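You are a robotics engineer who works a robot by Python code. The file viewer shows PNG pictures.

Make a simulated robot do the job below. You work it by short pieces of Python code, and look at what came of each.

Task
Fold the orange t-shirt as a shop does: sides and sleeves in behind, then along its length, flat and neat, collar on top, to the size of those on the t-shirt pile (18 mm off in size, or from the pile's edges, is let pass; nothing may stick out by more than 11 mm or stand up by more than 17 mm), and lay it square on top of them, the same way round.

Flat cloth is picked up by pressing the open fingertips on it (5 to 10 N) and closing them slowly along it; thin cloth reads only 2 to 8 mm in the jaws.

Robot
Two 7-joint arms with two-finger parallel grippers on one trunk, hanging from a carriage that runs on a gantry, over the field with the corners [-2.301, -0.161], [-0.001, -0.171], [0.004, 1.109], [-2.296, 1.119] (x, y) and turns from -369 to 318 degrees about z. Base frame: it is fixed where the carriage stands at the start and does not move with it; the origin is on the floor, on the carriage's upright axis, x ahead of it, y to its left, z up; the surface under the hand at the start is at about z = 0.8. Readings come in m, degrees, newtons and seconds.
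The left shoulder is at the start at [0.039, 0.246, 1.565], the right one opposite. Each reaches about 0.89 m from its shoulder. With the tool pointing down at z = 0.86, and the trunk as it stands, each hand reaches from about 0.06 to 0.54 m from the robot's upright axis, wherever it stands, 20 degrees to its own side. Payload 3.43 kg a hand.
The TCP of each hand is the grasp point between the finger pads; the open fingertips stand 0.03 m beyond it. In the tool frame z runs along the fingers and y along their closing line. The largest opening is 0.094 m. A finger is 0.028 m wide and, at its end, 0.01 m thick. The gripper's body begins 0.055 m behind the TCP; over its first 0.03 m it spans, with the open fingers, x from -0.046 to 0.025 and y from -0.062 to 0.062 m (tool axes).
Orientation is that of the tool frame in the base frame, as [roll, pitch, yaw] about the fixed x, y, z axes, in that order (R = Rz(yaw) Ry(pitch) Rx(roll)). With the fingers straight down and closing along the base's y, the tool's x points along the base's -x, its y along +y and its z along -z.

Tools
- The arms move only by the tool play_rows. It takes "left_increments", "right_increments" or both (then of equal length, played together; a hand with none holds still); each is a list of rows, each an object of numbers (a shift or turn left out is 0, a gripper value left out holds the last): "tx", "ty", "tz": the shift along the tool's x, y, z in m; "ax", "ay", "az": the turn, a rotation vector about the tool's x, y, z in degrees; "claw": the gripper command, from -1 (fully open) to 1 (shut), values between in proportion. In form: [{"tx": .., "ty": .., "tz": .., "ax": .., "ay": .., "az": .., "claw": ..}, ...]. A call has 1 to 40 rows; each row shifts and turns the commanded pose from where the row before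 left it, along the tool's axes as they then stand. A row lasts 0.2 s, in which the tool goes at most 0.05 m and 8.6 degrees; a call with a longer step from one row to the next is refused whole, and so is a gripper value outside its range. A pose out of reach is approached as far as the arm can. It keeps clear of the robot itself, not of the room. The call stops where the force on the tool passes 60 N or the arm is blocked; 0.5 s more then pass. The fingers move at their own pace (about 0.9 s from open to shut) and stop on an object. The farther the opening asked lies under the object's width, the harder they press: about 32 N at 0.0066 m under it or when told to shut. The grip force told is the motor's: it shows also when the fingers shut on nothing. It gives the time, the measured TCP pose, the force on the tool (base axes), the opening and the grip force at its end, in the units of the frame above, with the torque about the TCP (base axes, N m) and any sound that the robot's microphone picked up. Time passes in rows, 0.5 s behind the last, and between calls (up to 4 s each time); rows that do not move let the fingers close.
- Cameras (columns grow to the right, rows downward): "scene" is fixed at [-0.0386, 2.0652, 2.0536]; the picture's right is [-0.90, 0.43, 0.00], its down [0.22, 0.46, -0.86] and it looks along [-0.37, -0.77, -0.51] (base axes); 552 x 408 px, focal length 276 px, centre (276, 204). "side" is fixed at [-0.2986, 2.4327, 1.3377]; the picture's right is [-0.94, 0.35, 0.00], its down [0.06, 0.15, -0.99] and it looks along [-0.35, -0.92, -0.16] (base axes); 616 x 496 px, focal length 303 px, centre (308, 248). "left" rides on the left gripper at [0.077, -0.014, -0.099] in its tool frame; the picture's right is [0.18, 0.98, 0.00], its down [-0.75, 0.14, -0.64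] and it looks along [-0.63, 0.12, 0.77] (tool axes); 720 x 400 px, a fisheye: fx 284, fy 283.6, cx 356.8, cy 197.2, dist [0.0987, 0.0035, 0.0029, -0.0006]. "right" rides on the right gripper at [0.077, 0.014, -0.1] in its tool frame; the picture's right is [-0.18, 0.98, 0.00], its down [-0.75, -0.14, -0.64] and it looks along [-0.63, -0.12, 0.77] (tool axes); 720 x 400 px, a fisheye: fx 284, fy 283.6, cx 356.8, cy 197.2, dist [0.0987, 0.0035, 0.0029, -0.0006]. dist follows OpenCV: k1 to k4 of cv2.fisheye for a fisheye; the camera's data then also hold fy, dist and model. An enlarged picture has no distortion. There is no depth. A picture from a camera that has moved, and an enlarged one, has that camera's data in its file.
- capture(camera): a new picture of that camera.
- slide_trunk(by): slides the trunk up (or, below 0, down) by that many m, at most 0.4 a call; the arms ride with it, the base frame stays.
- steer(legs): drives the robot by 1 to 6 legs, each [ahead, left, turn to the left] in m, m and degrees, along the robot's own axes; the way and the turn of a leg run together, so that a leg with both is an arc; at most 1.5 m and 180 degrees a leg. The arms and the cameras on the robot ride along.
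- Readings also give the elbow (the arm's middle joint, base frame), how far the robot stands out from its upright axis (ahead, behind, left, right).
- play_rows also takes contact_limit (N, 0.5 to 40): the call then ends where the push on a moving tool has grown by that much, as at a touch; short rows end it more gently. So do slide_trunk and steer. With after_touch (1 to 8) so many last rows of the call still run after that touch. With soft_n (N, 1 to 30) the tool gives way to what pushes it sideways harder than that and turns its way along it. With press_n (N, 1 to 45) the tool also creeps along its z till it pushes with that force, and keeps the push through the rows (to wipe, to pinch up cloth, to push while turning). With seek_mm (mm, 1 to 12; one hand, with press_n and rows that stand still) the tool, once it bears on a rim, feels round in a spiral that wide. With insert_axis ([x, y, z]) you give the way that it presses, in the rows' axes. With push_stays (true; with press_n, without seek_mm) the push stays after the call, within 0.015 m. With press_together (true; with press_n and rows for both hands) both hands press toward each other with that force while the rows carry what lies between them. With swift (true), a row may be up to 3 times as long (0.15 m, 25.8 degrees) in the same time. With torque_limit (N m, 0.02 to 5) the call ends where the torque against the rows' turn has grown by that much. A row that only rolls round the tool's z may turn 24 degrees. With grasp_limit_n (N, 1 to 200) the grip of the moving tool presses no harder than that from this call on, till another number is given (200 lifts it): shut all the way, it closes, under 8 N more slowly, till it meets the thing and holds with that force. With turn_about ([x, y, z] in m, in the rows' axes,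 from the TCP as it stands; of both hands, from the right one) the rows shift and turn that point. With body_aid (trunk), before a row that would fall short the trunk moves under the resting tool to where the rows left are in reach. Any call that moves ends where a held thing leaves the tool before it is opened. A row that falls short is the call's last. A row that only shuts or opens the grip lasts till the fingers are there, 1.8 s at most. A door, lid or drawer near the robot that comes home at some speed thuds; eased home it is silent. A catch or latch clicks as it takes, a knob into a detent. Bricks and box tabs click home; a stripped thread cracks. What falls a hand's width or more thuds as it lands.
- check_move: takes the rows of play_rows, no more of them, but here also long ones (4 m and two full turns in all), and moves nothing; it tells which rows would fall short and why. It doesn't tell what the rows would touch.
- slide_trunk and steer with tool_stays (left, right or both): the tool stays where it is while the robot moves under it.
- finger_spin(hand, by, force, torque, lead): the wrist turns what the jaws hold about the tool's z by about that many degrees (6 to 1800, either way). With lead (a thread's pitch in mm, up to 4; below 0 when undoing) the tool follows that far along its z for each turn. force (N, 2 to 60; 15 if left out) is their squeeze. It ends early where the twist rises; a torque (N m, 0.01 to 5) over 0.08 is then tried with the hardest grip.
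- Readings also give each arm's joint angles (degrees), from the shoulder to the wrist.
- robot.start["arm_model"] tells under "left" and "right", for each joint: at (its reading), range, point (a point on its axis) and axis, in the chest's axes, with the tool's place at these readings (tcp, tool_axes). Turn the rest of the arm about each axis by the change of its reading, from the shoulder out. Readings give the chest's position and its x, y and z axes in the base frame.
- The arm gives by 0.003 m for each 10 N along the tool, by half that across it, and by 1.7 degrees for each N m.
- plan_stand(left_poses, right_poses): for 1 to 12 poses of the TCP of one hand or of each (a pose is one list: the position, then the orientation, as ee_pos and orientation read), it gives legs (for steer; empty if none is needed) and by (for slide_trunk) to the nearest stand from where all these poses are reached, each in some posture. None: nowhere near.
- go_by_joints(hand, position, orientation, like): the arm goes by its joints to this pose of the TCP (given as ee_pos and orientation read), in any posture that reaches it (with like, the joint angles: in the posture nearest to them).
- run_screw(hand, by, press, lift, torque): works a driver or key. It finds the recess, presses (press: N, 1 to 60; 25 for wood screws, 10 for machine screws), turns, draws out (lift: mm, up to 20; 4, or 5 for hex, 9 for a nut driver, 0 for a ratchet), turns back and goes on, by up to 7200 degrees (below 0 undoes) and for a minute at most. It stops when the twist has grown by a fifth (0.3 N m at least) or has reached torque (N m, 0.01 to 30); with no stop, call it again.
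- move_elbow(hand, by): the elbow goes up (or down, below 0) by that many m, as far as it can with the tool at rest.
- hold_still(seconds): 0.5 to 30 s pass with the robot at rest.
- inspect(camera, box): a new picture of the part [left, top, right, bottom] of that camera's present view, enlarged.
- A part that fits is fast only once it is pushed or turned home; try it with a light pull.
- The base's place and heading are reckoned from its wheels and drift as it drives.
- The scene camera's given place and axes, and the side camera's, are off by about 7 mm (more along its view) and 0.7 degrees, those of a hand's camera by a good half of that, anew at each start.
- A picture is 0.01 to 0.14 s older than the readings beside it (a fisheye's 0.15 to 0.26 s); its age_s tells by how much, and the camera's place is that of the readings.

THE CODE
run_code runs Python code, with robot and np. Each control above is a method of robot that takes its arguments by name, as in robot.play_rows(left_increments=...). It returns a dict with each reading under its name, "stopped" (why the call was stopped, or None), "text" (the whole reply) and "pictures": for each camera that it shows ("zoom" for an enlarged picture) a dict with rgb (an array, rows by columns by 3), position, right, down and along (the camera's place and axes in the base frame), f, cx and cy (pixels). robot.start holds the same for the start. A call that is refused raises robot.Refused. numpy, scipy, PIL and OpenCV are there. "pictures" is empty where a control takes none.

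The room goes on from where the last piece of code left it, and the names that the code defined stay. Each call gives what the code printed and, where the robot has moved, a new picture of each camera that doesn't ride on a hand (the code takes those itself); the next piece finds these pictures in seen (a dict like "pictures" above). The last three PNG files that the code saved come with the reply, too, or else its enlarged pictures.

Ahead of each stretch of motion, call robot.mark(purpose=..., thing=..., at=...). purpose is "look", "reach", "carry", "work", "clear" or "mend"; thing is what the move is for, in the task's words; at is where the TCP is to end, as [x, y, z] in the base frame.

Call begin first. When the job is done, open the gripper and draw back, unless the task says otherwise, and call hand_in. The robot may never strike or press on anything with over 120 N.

Request:
begin()

```text
The code runs in /workdir/runs/start0.
time: 0.0
left_ee_pos: [0.4629, -0.0271, 1.0353]
left_orientation: [-179.9, 0.1, -179.9]
left_force: [0.0, 0.0, 0.0]
left_wrist_torque: [0.0, 0.0, 0.0]
left_gripper_width: 0.0941
left_grip_force: 0.1
left_joint angles: [18.5, -9.7, -27.5, 68.7, -26.2, -89.4, 55.3]
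left_elbow: [0.171, 0.175, 1.26]
right_ee_pos: [0.2342, -0.3143, 1.111]
right_orientation: [-180.0, 0.0, -180.0]
right_force: [0.0, 0.0, 0.0]
right_wrist_torque: [0.0, 0.0, 0.0]
right_gripper_width: 0.0941
right_grip_force: 0.1
right_joint angles: [27.6, 73.0, -65.7, 130.9, -70.8, -35.2, 137.9]
right_elbow: [0.109, -0.562, 1.459]
trunk travel left (down, up): [-0.718, 0.063]
robot x, y, heading: [-0.0004, -0.0023, 0.0]
stands out: [0.52, 0.09, 0.31, 0.64]
chest position: [-0.0006, 0.0, 1.5652]
chest axes: [[1.0, 0.0, 0.0], [0.0, 1.0, 0.0], [0.0, 0.0, 1.0]]
at 0 s; pictures: scene, side
```

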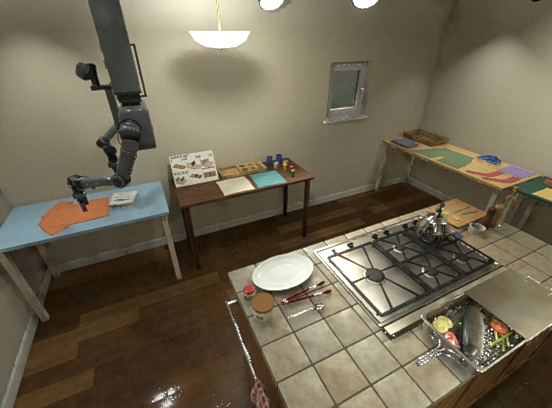

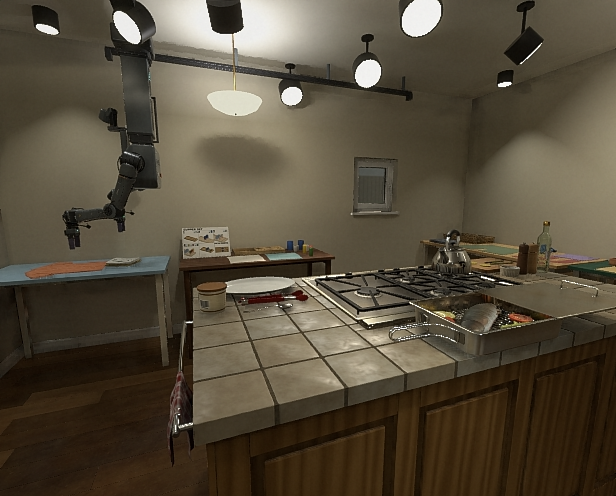

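```python
from PIL import Image
import cv2, json
def save(p,name):
    Image.fromarray(p['rgb']).save(name)
print(robot.start.keys())
r=robot.inspect(camera='scene',box=[20,160,170,260]); z1=r['pictures']['zoom']; save(z1,'a.png')
print({k:v for k,v in z1.items() if k!='rgb'}, z1['rgb'].shape)
L0=robot.capture(camera='left')['pictures']['left']; R0=robot.capture(camera='right')['pictures']['right']
save(L0,'b.png'); save(R0,'c.png')
print({k:v for k,v in L0.items() if k!='rgb'})
print({k:v for k,v in R0.items() if k!='rgb'})
print(robot.start['arm_model'])
```

```text
dict_keys(['stopped', 'text', 'time', 'left_ee_pos', 'left_orientation', 'left_force', 'left_wrist_torque', 'left_gripper_width', 'left_grip_force', 'left_joint angles', 'left_elbow', 'right_ee_pos', 'right_orientation', 'right_force', 'right_wrist_torque', 'right_gripper_width', 'right_grip_force', 'right_joint angles', 'right_elbow', 'trunk travel left (down, up)', 'robot x, y, heading', 'stands out', 'chest position', 'chest axes', 'pictures', 'arm_model'])
{'position': array([-0.0386,  2.0652,  2.0536]), 'right': array([-0.9012,  0.4335,  0.    ]), 'down': array([ 0.222 ,  0.4615, -0.8589]), 'along': array([-0.3723, -0.7741, -0.5121]), 'f': 1015.2, 'cx': 942.1, 'cy': 181.9, 'age_s': 0.022} (408, 552, 3)
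{'position': array([ 0.3856, -0.042 ,  1.1352]), 'right': array([-0.184 ,  0.9829, -0.002 ]), 'down': array([0.7524, 0.1422, 0.6432]), 'along': array([ 0.6325,  0.1168, -0.7657]), 'f': 284.0, 'cx': 356.8, 'cy': 197.2, 'fy': 283.6, 'dist': array([ 0.0987,  0.0035,  0.0029, -0.0006]), 'model': 'fisheye', 'age_s': 0.172}
{'position': array([ 0.1564, -0.3003,  1.211 ]), 'right': array([1.856e-01, 9.826e-01, 4.000e-04]), 'down': array([ 0.753 , -0.1424,  0.6424]), 'along': array([ 0.6314, -0.1189, -0.7663]), 'f': 284.0, 'cx': 356.8, 'cy': 197.2, 'fy': 283.6, 'dist': array([ 0.0987,  0.0035,  0.0029, -0.0006]), 'model': 'fisheye', 'age_s': 0.252}
{'left': {'at': [18.48, -9.75, -27.49, 68.72, -26.19, -89.36, 55.29], 'range': [[-66.0, 170.0], [-23.0, 147.0], [-147.0, 147.0], [2.0, 144.0], [-84.0, 84.0], [-115.0, 115.0], [-172.0, 172.0]], 'point': [[0.04, 0.1732, 0.0], [0.04, 0.2462, 0.0], [0.0718, 0.229, -0.095], [0.1714, 0.1746, -0.3056], [0.4187, 0.0375, -0.3391], [0.4633, -0.0267, -0.3398], [0.4633, -0.0268, -0.3948]], 'axis': [[0.0, -1.0, 0.0], [0.9484, 0.0, 0.317], [-0.3124, 0.1693, 0.9347], [-0.4854, -0.8743, -0.0039], [0.0052, -0.0073, 1.0], [-0.8214, -0.5703, 0.0001], [-0.0012, 0.0018, 1.0]], 'slides': [False, False, False, False, False, False, False], 'tcp': [0.4635, -0.0271, -0.5298], 'tool_axes': [[-1.0, -0.001, -0.0012], [-0.001, 1.0, -0.0018], [0.0012, -0.0018, -1.0]]}, 'right': {'at': [27.64, 72.97, -65.71, 130.92, -70.75, -35.21, 137.92], 'range': [[-66.0, 170.0], [-23.0, 147.0], [-147.0, 147.0], [2.0, 144.0], [-84.0, 84.0], [-115.0, 115.0], [-172.0, 172.0]], 'point': [[0.04, -0.1732, 0.0], [0.04, -0.2462, 0.0], [0.0538, -0.3434, -0.0264], [0.1101, -0.5618, -0.1061], [0.2683, -0.3445, -0.2003], [0.2348, -0.3143, -0.2642], [0.2348, -0.3143, -0.3192]], 'axis': [[0.0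, -1.0, 0.0], [-0.8859, 0.0, -0.4639], [0.1359, -0.9561, -0.2595], [0.625, -0.1205, 0.7713], [0.6062, -0.5477, -0.5767], [0.6704, 0.742, 0.0001], [-0.0002, 0.0002, -1.0]], 'slides': [False, False, False, False, False, False, False], 'tcp': [0.2348, -0.3143, -0.4542], 'tool_axes': [[-1.0, 0.0004, 0.0002], [0.0004, 1.0, 0.0002], [-0.0002, 0.0002, -1.0]]}}
at 0 s; pictures: a.png, b.png, c.png
```

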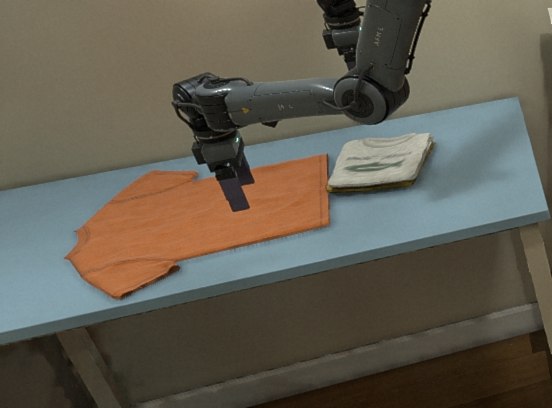

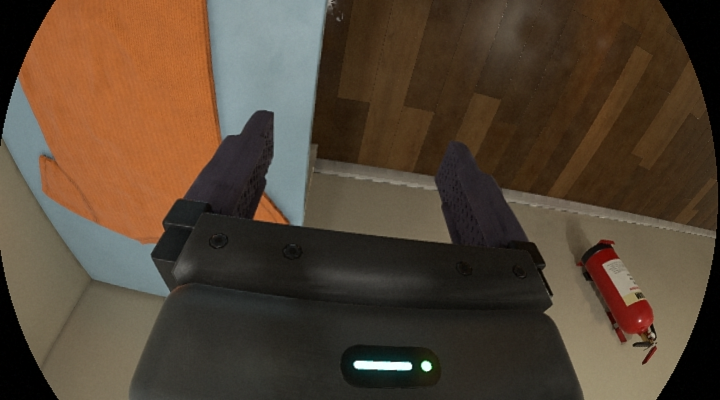

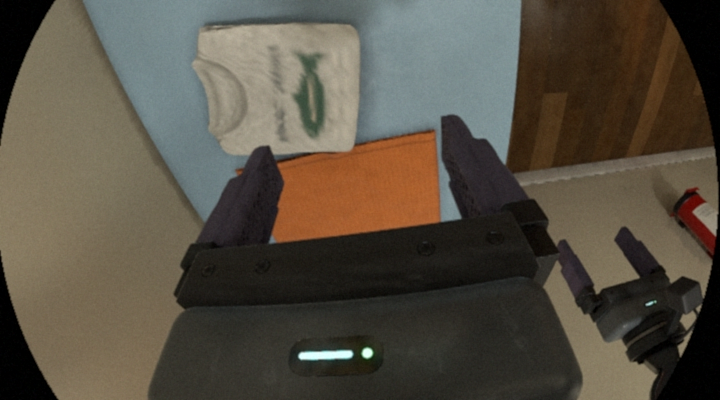

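```python
def proj(p,P):
    P=np.asarray(P,float); d=P-p['position']
    x=d@p['right']; y=d@p['down']; z=d@p['along']
    if p.get('model')=='fisheye':
        r=np.hypot(x,y); th=np.arctan2(r,z); k=p['dist']
        td=th*(1+k[0]*th**2+k[1]*th**4+k[2]*th**6+k[3]*th**8)
        s=td/np.maximum(r,1e-9)
        return np.stack([p['cx']+p['f']*x*s,p['cy']+p['fy']*y*s],-1)
    z=np.where(z>1e-3,z,1e-3)
    return np.stack([p['cx']+p['f']*x/z,p['cy']+p.get('fy',p['f'])*y/z],-1)
def ray(p,u,v):
    a=(u-p['cx'])/p['f']; b=(v-p['cy'])/p.get('fy',p['f'])
    if p.get('model')=='fisheye':
        td=np.hypot(a,b); k=p['dist']; th=td
        for _ in range(30):
            f=th*(1+k[0]*th**2+k[1]*th**4+k[2]*th**6+k[3]*th**8)-td
            df=1+3*k[0]*th**2+5*k[1]*th**4+7*k[2]*th**6+9*k[3]*th**8
            th-=f/df
        s=np.sin(th)/max(td,1e-9); d=a*s*p['right']+b*s*p['down']+np.cos(th)*p['along']
    else:
        d=a*p['right']+b*p['down']+p['along']
    return d/np.linalg.norm(d)
def hit(p,u,v,z=0.8):
    d=ray(p,u,v); t=(z-p['position'][2])/d[2]; return p['position']+t*d
def ortho(p,x0,x1,y0,y1,z=0.8,res=0.001,grid=0.05,name=None):
    xs=np.arange(x0,x1,res); ys=np.arange(y1,y0,-res)
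    X,Y=np.meshgrid(xs,ys); P=np.stack([X,Y,np.full_like(X,z)],-1)
    uv=proj(p,P).astype(np.float32)
    im=cv2.remap(np.ascontiguousarray(p['rgb']),uv[...,0],uv[...,1],cv2.INTER_CUBIC)
    raw=im.copy()
    if grid:
        ov=im.copy()
        for gx in np.arange(np.ceil(x0/grid)*grid,x1,grid):
            c=int(round((gx-x0)/res)); cv2.line(ov,(c,0),(c,im.shape[0]),(255,255,255),1)
        for gy in np.arange(np.ceil(y0/grid)*grid,y1,grid):
            c=int(round((y1-gy)/res)); cv2.line(ov,(0,c),(im.shape[1],c),(255,255,255),1)
        im=cv2.addWeighted(im,0.75,ov,0.25,0)
        for gx in np.arange(np.ceil(x0/grid)*grid,x1,grid):
            c=int(round((gx-x0)/res)); cv2.putText(im,'%.2f'%gx,(c+2,12),0,0.36,(255,255,0),1)
        for gy in np.arange(np.ceil(y0/grid)*grid,y1,grid):
            c=int(round((y1-gy)/res)); cv2.putText(im,'%.2f'%gy,(2,c-2),0,0.36,(255,255,0),1)
    if name: Image.fromarray(im).save(name)
    return raw
zs=robot.inspect(camera='scene',box=[32,180,142,250])['pictures']['zoom']
ortho(zs,-0.1,1.1,-0.8,0.05,name='a.png')
ortho(L0,-0.1,1.1,-0.8,0.05,name='b.png')
ortho(R0,-0.1,1.1,-0.8,0.05,name='c.png');
```

```text
at 0 s; pictures: a.png, b.png, c.png
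```

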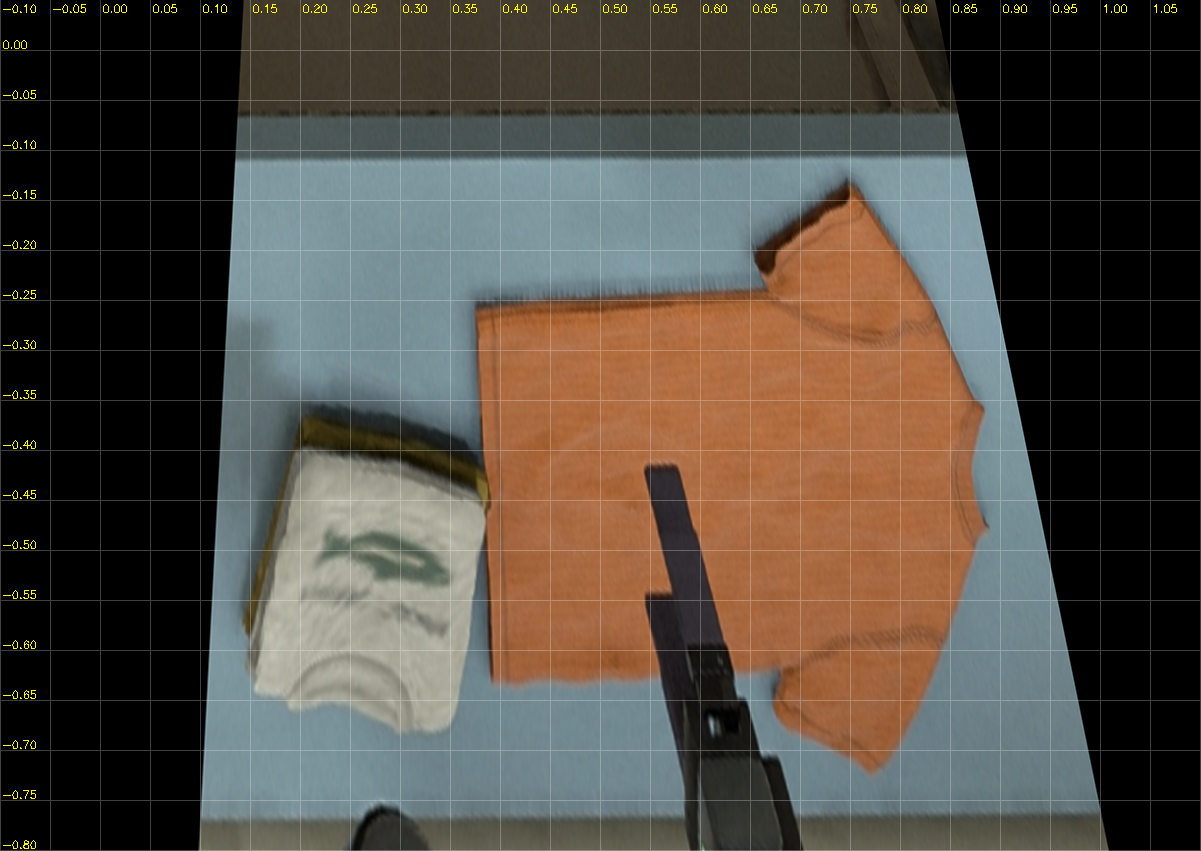

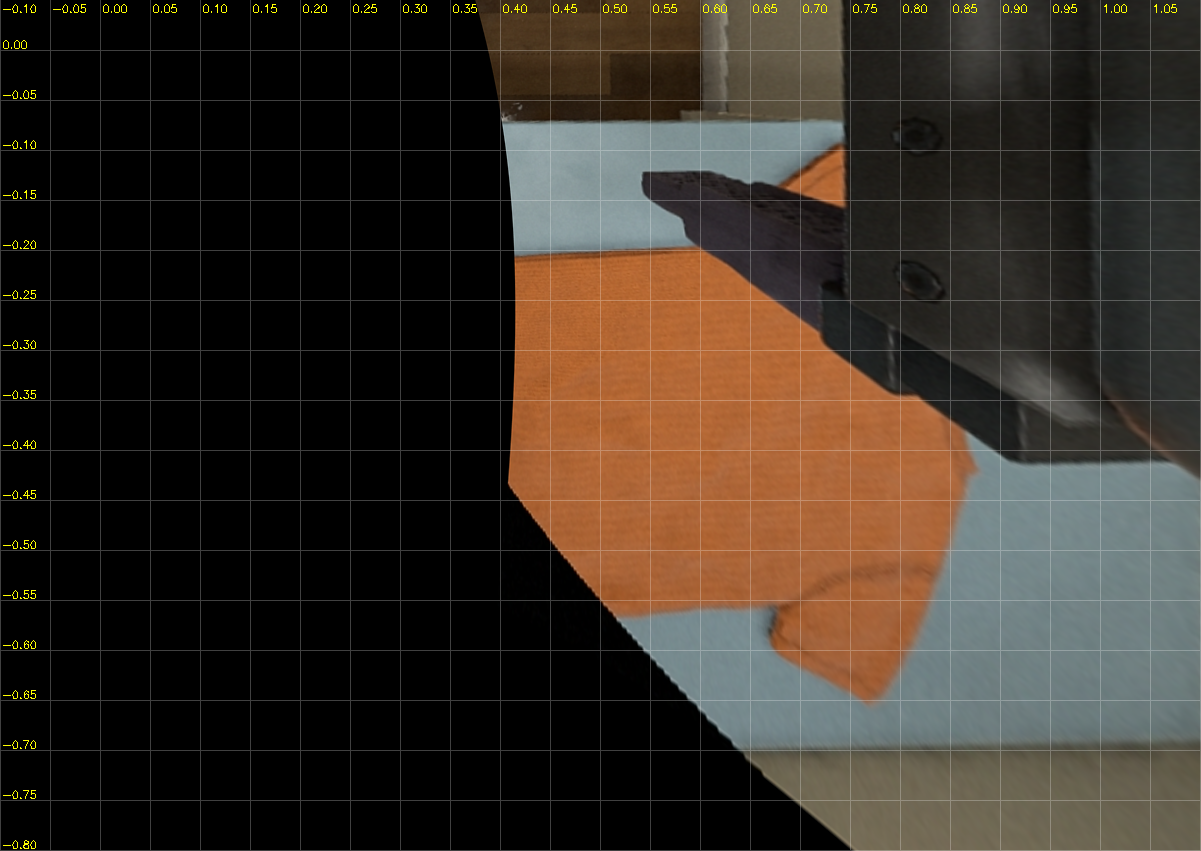

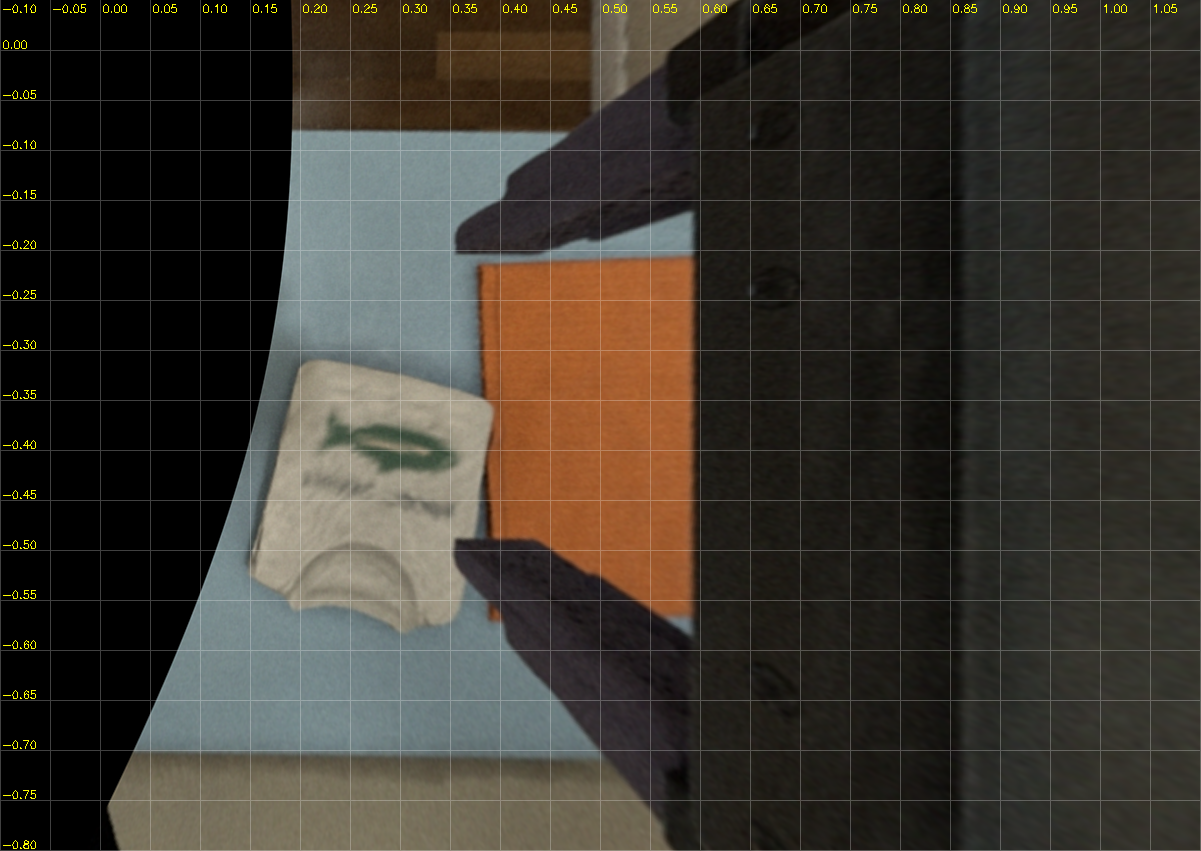

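```python
zp=robot.inspect(camera='right',box=[170,5,390,175])['pictures']['zoom']; save(zp,'a.png')
print({k:v for k,v in zp.items() if k!='rgb'}, zp['rgb'].shape)
zd=robot.inspect(camera='side',box=[20,230,180,300])['pictures']['zoom']; save(zd,'b.png')
zt=robot.inspect(camera='side',box=[20,80,220,290])['pictures']['zoom']; save(zt,'c.png')
print({k:v for k,v in zt.items() if k!='rgb'}, zt['rgb'].shape)
```

```text
{'position': array([ 0.1564, -0.3003,  1.211 ]), 'right': array([1.856e-01, 9.826e-01, 4.000e-04]), 'down': array([ 0.753 , -0.1424,  0.6424]), 'along': array([ 0.6314, -0.1189, -0.7663]), 'f': 745.0, 'cx': 621.7, 'cy': 709.5, 'age_s': 0.252} (720, 720, 3)
{'position': array([-0.2986,  2.4327,  1.3377]), 'right': array([-0.9365,  0.3506,  0.    ]), 'down': array([ 0.056 ,  0.1495, -0.9872]), 'along': array([-0.3461, -0.9245, -0.1596]), 'f': 715.8, 'cx': 727.5, 'cy': 396.8, 'age_s': 0.034} (496, 616, 3)
at 0 s; pictures: a.png, b.png, c.png
```

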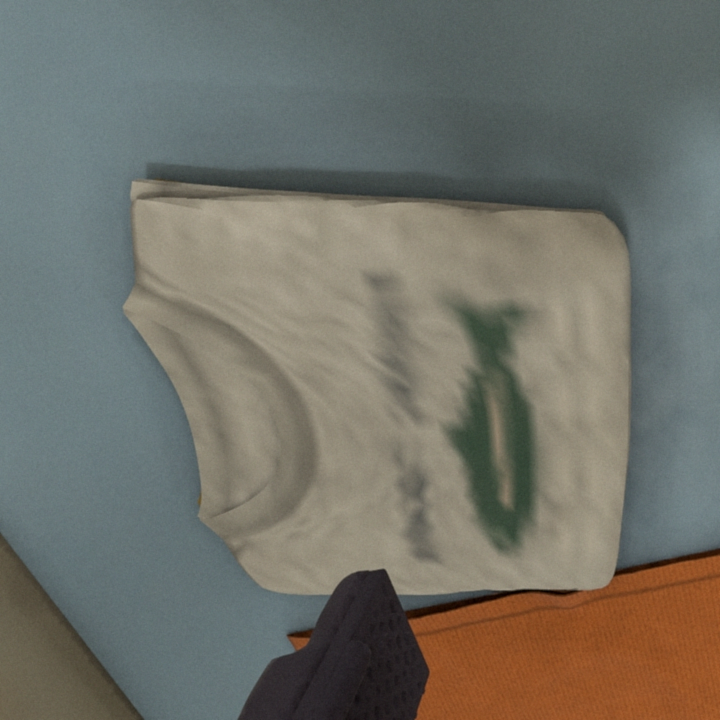

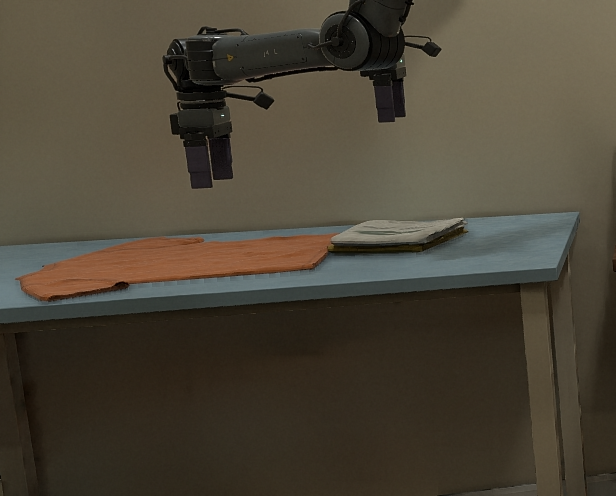

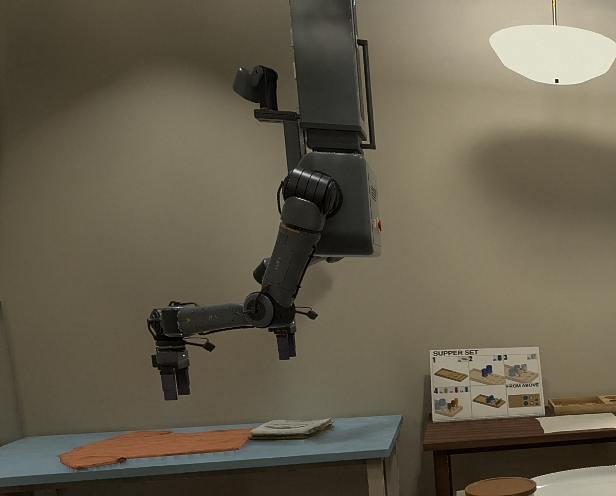

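```python
zd2=robot.inspect(camera='side',box=[98,245,148,275])['pictures']['zoom']; save(zd2,'a.png')
zs2=robot.inspect(camera='scene',box=[100,182,145,215])['pictures']['zoom']; save(zs2,'b.png')
zs3=robot.inspect(camera='scene',box=[32,192,92,242])['pictures']['zoom']; save(zs3,'c.png')
print(zd2['f'],zs2['f'],zs3['f'])
# trunk bottom
for (u,v) in [(372,256),(345,256),(310,185)]:
    d=ray(zt,u,v)
    for yy in (0.246,0.12,0.0):
        t=(yy-zt['position'][1])/d[1]; print(u,v,yy,(zt['position']+t*d).round(3))
print(proj(zt,[0.039,0.246,1.565]))
for (u,v) in [(579,212),(556,270),(0,311)]:
    print(hit(zd,u,v).round(3))
```

```text
3733.7 3384.1 2251.2
372 256 0.246 [-0.089  0.246  1.405]
372 256 0.12 [-0.077  0.12   1.409]
372 256 0.0 [-0.066  0.     1.412]
345 256 0.246 [-0.024  0.246  1.404]
345 256 0.12 [-0.008  0.12   1.408]
345 256 0.0 [0.007 0.    1.411]
310 185 0.246 [0.044 0.246 1.585]
310 185 0.12 [0.063 0.12  1.599]
310 185 0.0 [0.082 0.    1.612]
[312.68121582 192.84344881]
[-0.064 -0.715  0.8  ]
[-0.064 -0.052  0.8  ]
[ 0.804 -0.055  0.8  ]
at 0 s; pictures: a.png, b.png, c.png
```

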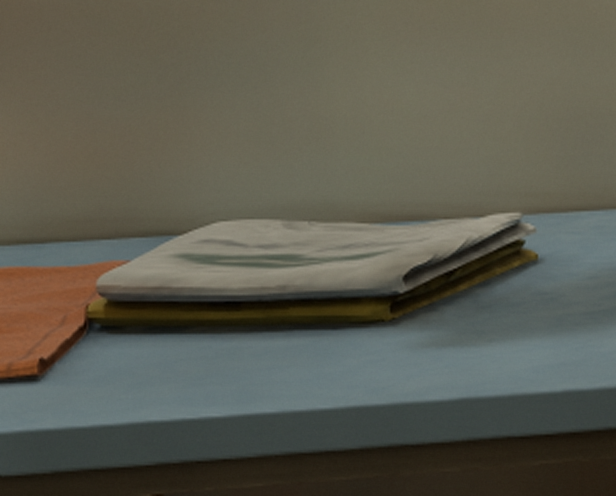

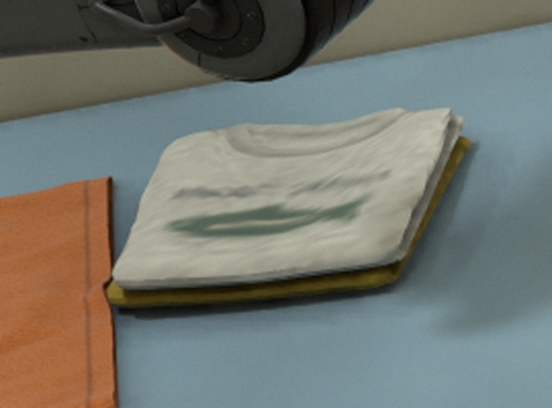

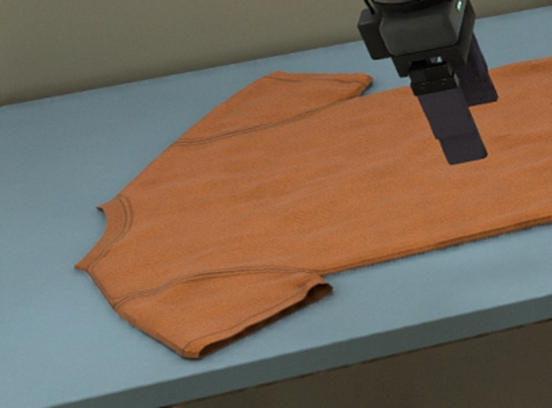

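```python
from scipy.spatial.transform import Rotation as Rot
from scipy.optimize import least_squares, minimize
AM=robot.start['arm_model']
def rotm(a,th):
    a=np.asarray(a,float); a=a/np.linalg.norm(a); K=np.array([[0,-a[2],a[1]],[a[2],0,-a[0]],[-a[1],a[0],0]])
    return np.eye(3)+np.sin(th)*K+(1-np.cos(th))*K@K
def fk(hand,q,chest):
    m=AM[hand]; R=np.eye(3); t=np.zeros(3); pts=[]; axs=[]
    for i in range(7):
        p=np.array(m['point'][i]); a=np.array(m['axis'][i]); pts.append(R@p+t); axs.append(R@a)
        Ri=rotm(a,np.radians(q[i]-m['at'][i])); t=t+R@(p-Ri@p); R=R@Ri
    tcp=R@np.array(m['tcp'])+t; T=R@np.array(m['tool_axes']).T
    Rc=rotm([0,0,1],np.radians(chest[3])); c=np.array(chest[:3])
    return Rc@tcp+c, Rc@T, np.array(pts)@Rc.T+c, np.array(axs)@Rc.T
ch0=[-0.0006,0,1.5652,0]
for h in ('left','right'):
    p,T,pts,ax=fk(h,AM[h]['at'],ch0); print(p.round(4),pts.round(3))
    p,T,pts,ax=fk(h,[0]*7,ch0); print('zero',p.round(4),T.round(2),pts.round(3),ax.round(2))
ortho(zp,0.12,0.42,-0.60,-0.28,z=0.83,res=0.0004,grid=0.02,name='a.png');
zl=robot.inspect(camera='left',box=[10,0,330,260])['pictures']['zoom']
ortho(zl,0.40,0.92,-0.70,-0.05,z=0.803,res=0.0007,grid=0.05,name='b.png');
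ortho(zs3,0.55,0.95,-0.76,-0.08,z=0.803,res=0.0007,grid=0.05,name='c.png');
```

```text
[ 0.4629 -0.0271  1.0354] [[ 0.039  0.173  1.565]
 [ 0.039  0.246  1.565]
 [ 0.071  0.229  1.47 ]
 [ 0.171  0.175  1.26 ]
 [ 0.418  0.038  1.226]
 [ 0.463 -0.027  1.225]
 [ 0.463 -0.027  1.17 ]]
zero [0.0395 0.2462 0.6752] [[-1.  0.  0.]
 [ 0.  1.  0.]
 [-0.  0. -1.]] [[0.039 0.173 1.565]
 [0.039 0.246 1.565]
 [0.039 0.246 1.464]
 [0.071 0.246 1.226]
 [0.04  0.246 0.943]
 [0.04  0.246 0.865]
 [0.039 0.246 0.81 ]] [[ 0. -1.  0.]
 [ 1.  0.  0.]
 [-0. -0.  1.]
 [-0. -1. -0.]
 [ 1.  0.  0.]
 [ 0. -1. -0.]
 [-0. -0.  1.]]
[ 0.2342 -0.3143  1.111 ] [[ 0.039 -0.173  1.565]
 [ 0.039 -0.246  1.565]
 [ 0.053 -0.343  1.539]
 [ 0.11  -0.562  1.459]
 [ 0.268 -0.344  1.365]
 [ 0.234 -0.314  1.301]
 [ 0.234 -0.314  1.246]]
zero [ 0.0394 -0.2461  0.6751] [[-1.  0.  0.]
 [ 0.  1.  0.]
 [-0.  0. -1.]] [[ 0.039 -0.173  1.565]
 [ 0.039 -0.246  1.565]
 [ 0.039 -0.246  1.464]
 [ 0.071 -0.246  1.226]
 [ 0.039 -0.246  0.943]
 [ 0.039 -0.246  0.865]
 [ 0.039 -0.246  0.81 ]] [[ 0. -1.  0.]
 [-1.  0.  0.]
 [-0.  0. -1.]
 [-0. -1. -0.]
 [-1. -0.  0.]
 [ 0. -1. -0.]
 [ 0.  0. -1.]]
at 0 s; pictures: a.png, b.png, c.png
```

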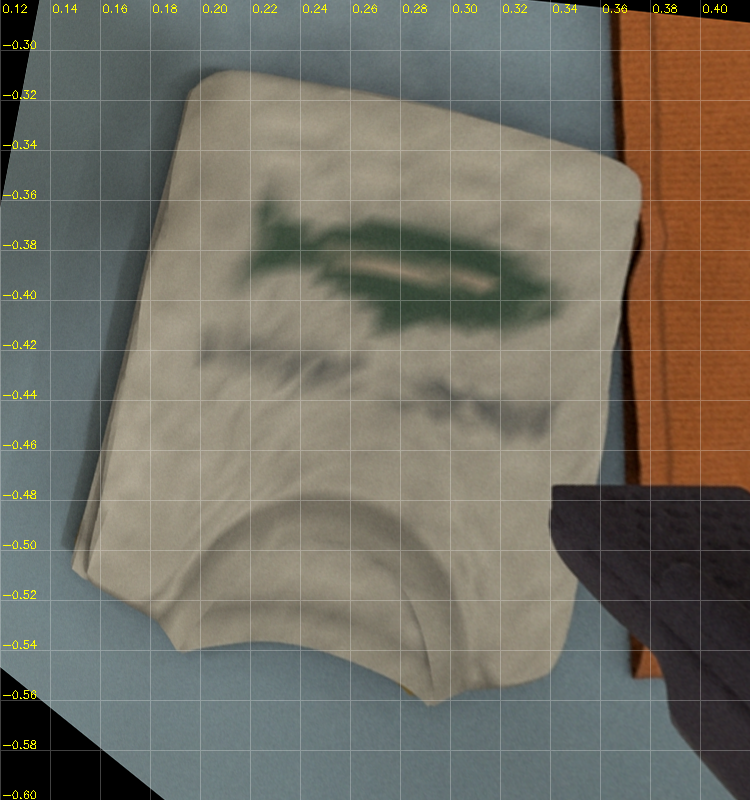

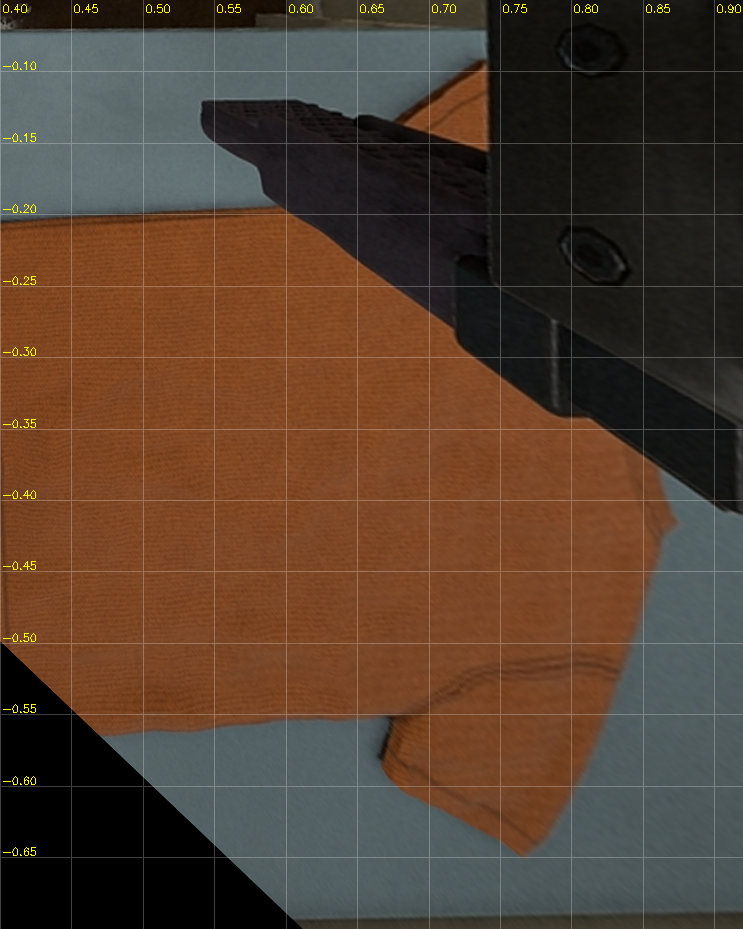

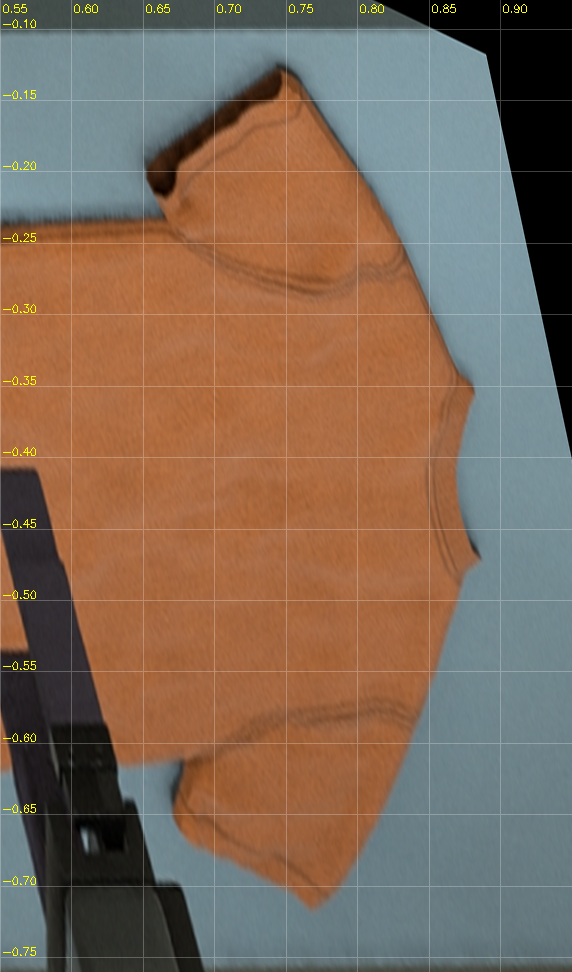

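```python
def gridimg(p,name,step=50,scale=2,pts=None):
    im=cv2.resize(p['rgb'],None,fx=scale,fy=scale,interpolation=cv2.INTER_CUBIC)
    H,W=p['rgb'].shape[:2]
    for u in range(0,W,step):
        for v in range(0,H,step):
            cv2.drawMarker(im,(int((u+.5)*scale),int((v+.5)*scale)),(255,255,0),0,6,1)
        cv2.putText(im,str(u),(u*scale+2,12),0,0.4,(255,255,0),1)
    for v in range(0,H,step): cv2.putText(im,str(v),(2,v*scale-2),0,0.4,(255,255,0),1)
    if pts is not None:
        for (u,v) in pts: cv2.circle(im,(int((u+.5)*scale),int((v+.5)*scale)),5,(255,0,255),1)
    Image.fromarray(im).save(name)
zs4=robot.inspect(camera='scene',box=[36,186,142,240])['pictures']['zoom']
zd4=robot.inspect(camera='side',box=[22,232,146,284])['pictures']['zoom']
zr4=robot.inspect(camera='right',box=[185,15,525,250])['pictures']['zoom']
gridimg(zs4,'a.png'); gridimg(zd4,'b.png'); gridimg(zr4,'c.png',scale=2)
```

```text
at 0 s; pictures: a.png, b.png, c.png
```

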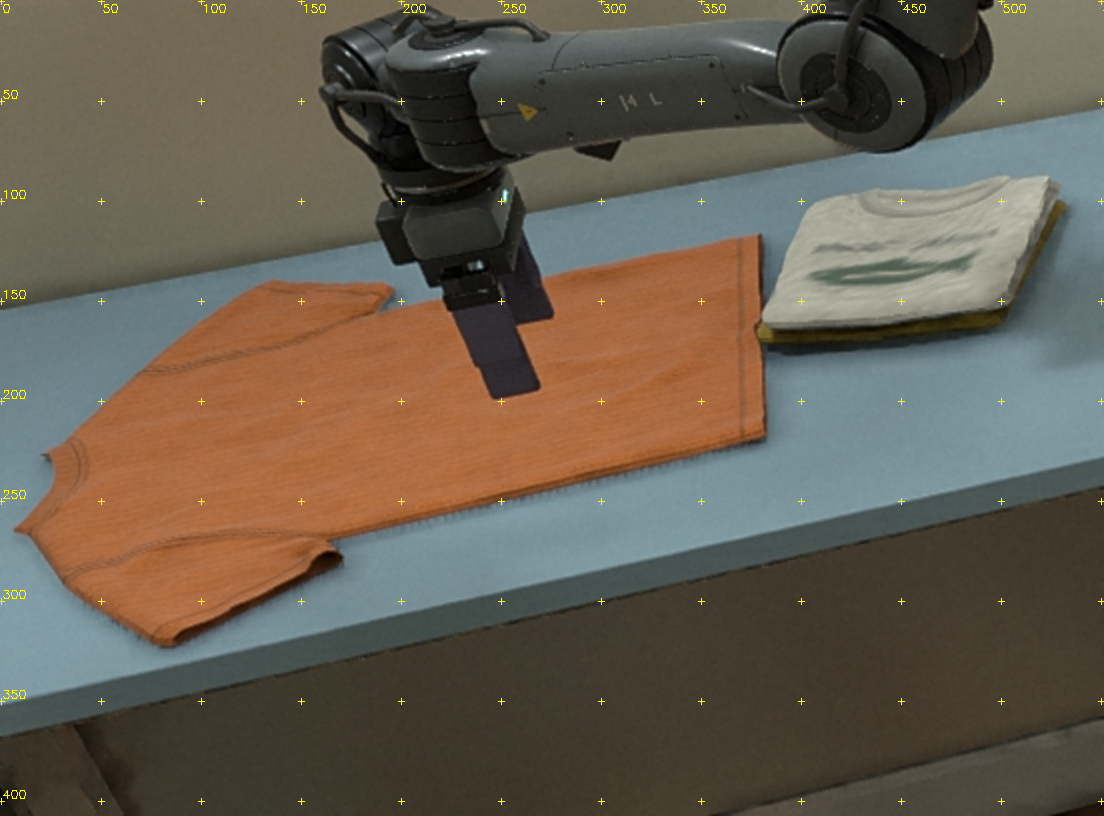

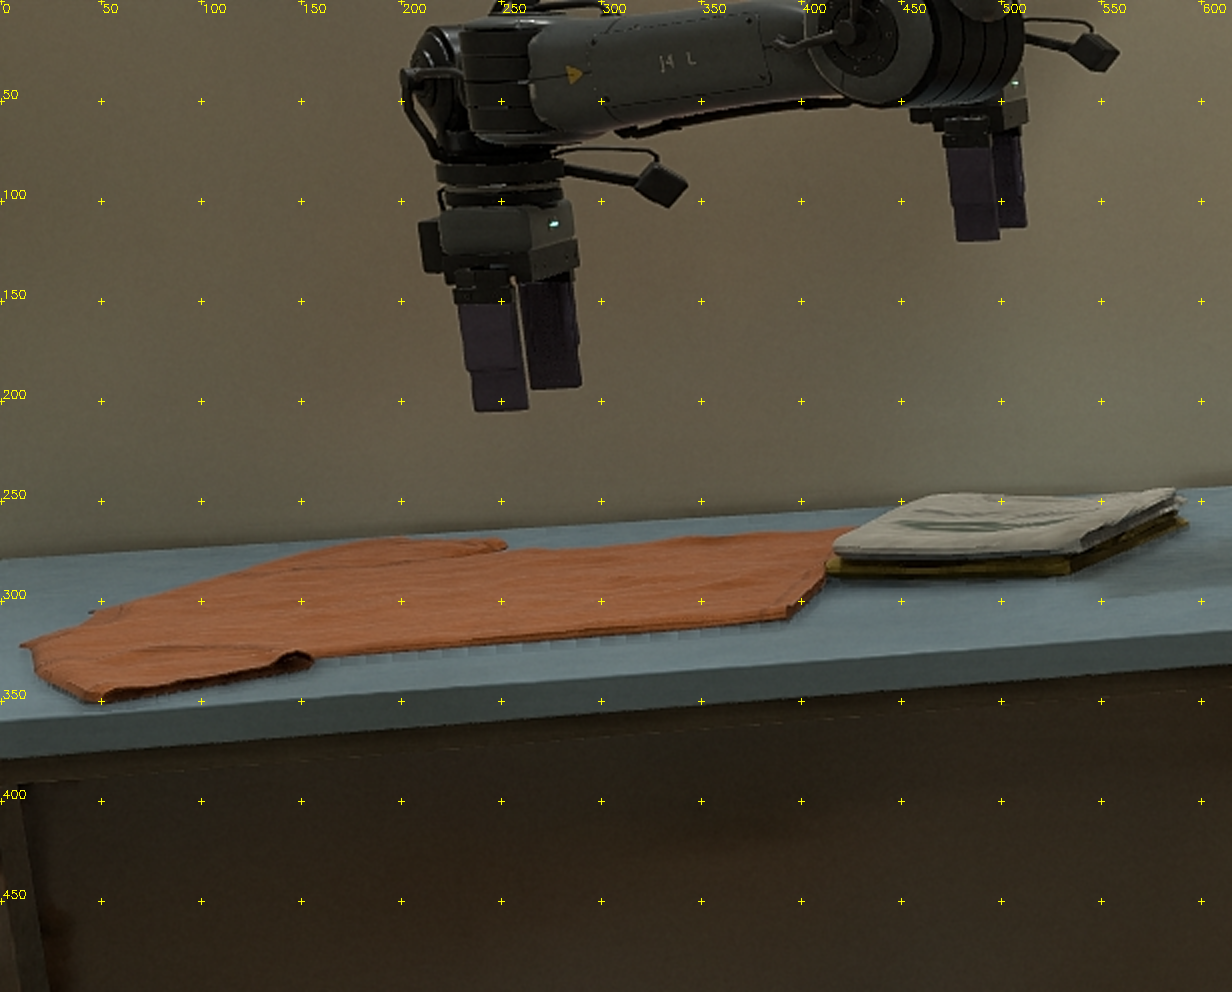

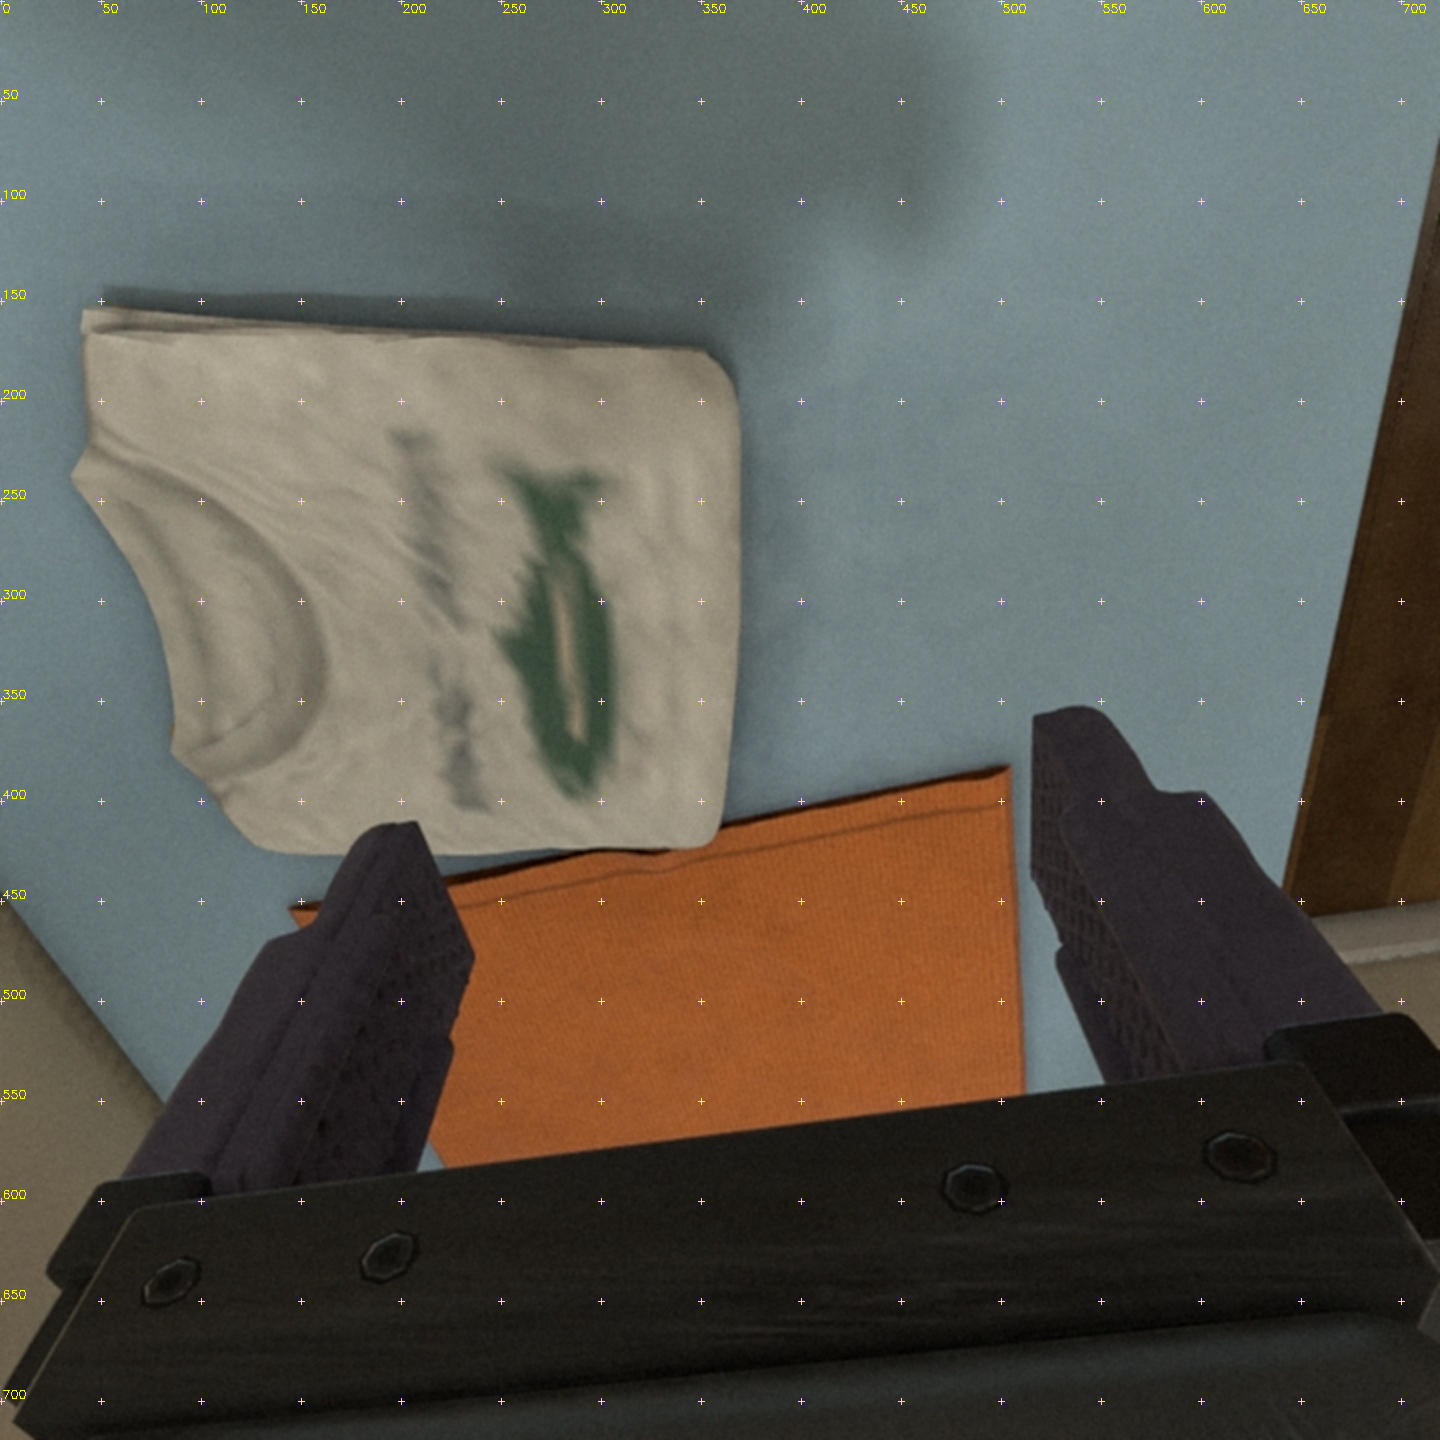

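```python
def adj(p,d):
    q=dict(p); R=Rot.from_rotvec(d[3:6]).as_matrix()
    q['position']=p['position']+d[:3]
    for k in ('right','down','along'): q[k]=R@p[k]
    return q
h2=lambda u,v:np.array([u/2,v/2])
obs=[]
S={'hn':(766,436),'hf':(761,234),'sf':(268,281),'nf':(42,455),'nn':(14,529),'af':(378,312),'an':(331,537),'sn':(168,646),'p1':(1007,177),'p2':(875,189),'p3':(1047,177)}
D={'hn':(787,616),'nn':(19,645),'nf':(88,612),'sn':(97,700),'p3':(1174,489),'an':(314,657)}
Rr={'hn':(1011,766),'hf':(289,907),'p1':(70,476),'p2':(170,751),'p3':(82,333)}
for k,v in S.items(): obs.append((0,zs4,k,h2(*v),1.2))
for k,v in D.items(): obs.append((1,zd4,k,h2(*v),1.2))
for k,v in Rr.items(): obs.append((2,zr4,k,h2(*v),1.2))
for k,v in {'sf':(0.769,-0.650),'nf':(0.874,-0.415),'af':(0.674,-0.550)}.items(): obs.append((3,zl,k,proj(zl,[*v,0.803]),1.5))
fix=[(0,zs4,(0.4769,0.0295,1.0053),h2(494,399)),(0,zs4,(0.4489,0.0295,1.0053),h2(540,390)),(0,zs4,(0.4489,-0.0741,1.0053),h2(553,318)),
(1,zd4,(0.4769,0.0295,1.0053),h2(475,412)),(1,zd4,(0.4489,0.0295,1.0053),h2(528,409)),(1,zd4,(0.4489,-0.0741,1.0053),h2(582,386)),
(1,zd4,(0.2482,-0.2573,1.081),h2(957,241)),(1,zd4,(0.2202,-0.2573,1.081),h2(1000,239)),(1,zd4,(0.2202,-0.3613,1.081),h2(1027,227))]
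fixR=[(2,zr4,(0.2202,-0.3613,1.081),h2(417,821)),(2,zr4,(0.2482,-0.3613,1.081),h2(475,957)),(2,zr4,(0.2202,-0.2673,1.081),h2(1033,716)),(2,zr4,(0.2482,-0.2673,1.081),h2(1031,877))]
for c,p,P,uv in fixR: print(proj(p,P),uv)
names=list(S.keys())
x0=np.r_[np.zeros(24),np.concatenate([hit(zs4,*h2(*S[k])) for k in names]),0.8]
# table edge samples: (cam,pic,uv,which)
edges=[(0,zs4,h2(0,705),0),(0,zs4,h2(1103,457),0),(0,zs4,h2(0,311),1),(0,zs4,h2(1103,108),1),(1,zd4,h2(0,720),0),(1,zd4,h2(1231,632),0),(1,zd4,h2(0,558),1),(1,zd4,h2(1231,486),1),
(2,zr4,h2(1281,887),0),(2,zr4,h2(1439,140),0),(2,zr4,h2(0,897),1),(2,zr4,h2(165,1105),1),(3,zl,proj(zl,[0.41,-0.0705,0.803]),0),(3,zl,proj(zl,[0.73,-0.0715,0.803]),0),(3,zl,proj(zl,[0.61,-0.694,0.803]),1),(3,zl,proj(zl,[0.91,-0.688,0.803]),1)]
x0=np.r_[x0,-0.075,-0.70,0]
def res(x):
    cams=x[:24].reshape(4,6); P=dict(zip(names,x[24:24+3*len(names)].reshape(-1,3))); zt_,y0,y1,sl=x[-4:]
    r=[]
    for c,p,k,uv,s in obs: r+=list((proj(adj(p,cams[c]),P[k])-uv)/s)
    for c,p,Q,uv in fix: r+=list((proj(adj(p,cams[c]),Q)-uv)/1.2)
    for c,p,Q,uv in fixR: r+=list((proj(adj(p,cams[c]),Q)-uv)/6)
    for c,p,uv,w in edges:
        H=hit(adj(p,cams[c]),*uv,z=zt_); r.append((H[1]-(y0,y1)[w]-sl*H[0])/(0.002,0.005,0.0015,0.0015)[c])
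    for c in range(4):
        s=1 if c<2 else 0.55
        r+=list(cams[c,:3]/(0.006*s))+list(cams[c,3:]/(np.radians(0.55)*s))
    for k in ('hn','hf','sf','nf','nn','af','an','sn'): r.append((P[k][2]-zt_-0.003)/0.002)
    return np.array(r)
sol=least_squares(res,x0,x_scale=0.01); x=sol.x
CAM=x[:24].reshape(4,6); PT=dict(zip(names,x[24:-4].reshape(-1,3)))
print(np.sqrt(np.mean(sol.fun**2))); print((CAM[:,:3]*1000).round(1),np.degrees(CAM[:,3:]).round(2)); print(x[-4:])
for k in names: print(k,PT[k].round(4))
```

```text
[203.74619924 413.57688976] [208.5 410.5]
[236.47714485 486.01017312] [237.5 478.5]
[524.25209047 357.86378123] [516.5 358. ]
[522.48777208 441.97574793] [515.5 438.5]
0.4363382775270865
[[-1.4  0.9  2.5]
 [ 1.9 -0.6  3.2]
 [-1.   0.5  3.6]
 [-1.7 -2.1  0.8]] [[ 0.52 -0.3   0.1 ]
 [ 0.12  0.09 -0.16]
 [-0.01 -0.01  0.25]
 [-0.06 -0.32 -0.24]]
[ 0.79673511 -0.07438447 -0.71330067 -0.001036  ]
hn [ 0.3777 -0.2108  0.8023]
hf [ 0.3921 -0.5705  0.8005]
sf [ 0.7712 -0.6637  0.8006]
nf [ 0.8857 -0.4286  0.7997]
nn [ 0.8826 -0.3177  0.7997]
af [ 0.6785 -0.564   0.7999]
an [ 0.667  -0.2034  0.7993]
sn [ 0.751  -0.0974  0.8004]
p1 [ 0.1917 -0.5461  0.8233]
p2 [ 0.2945 -0.5664  0.8259]
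p3 [ 0.1545 -0.5115  0.8326]
at 0 s; pictures: none, as the robot has not moved
```

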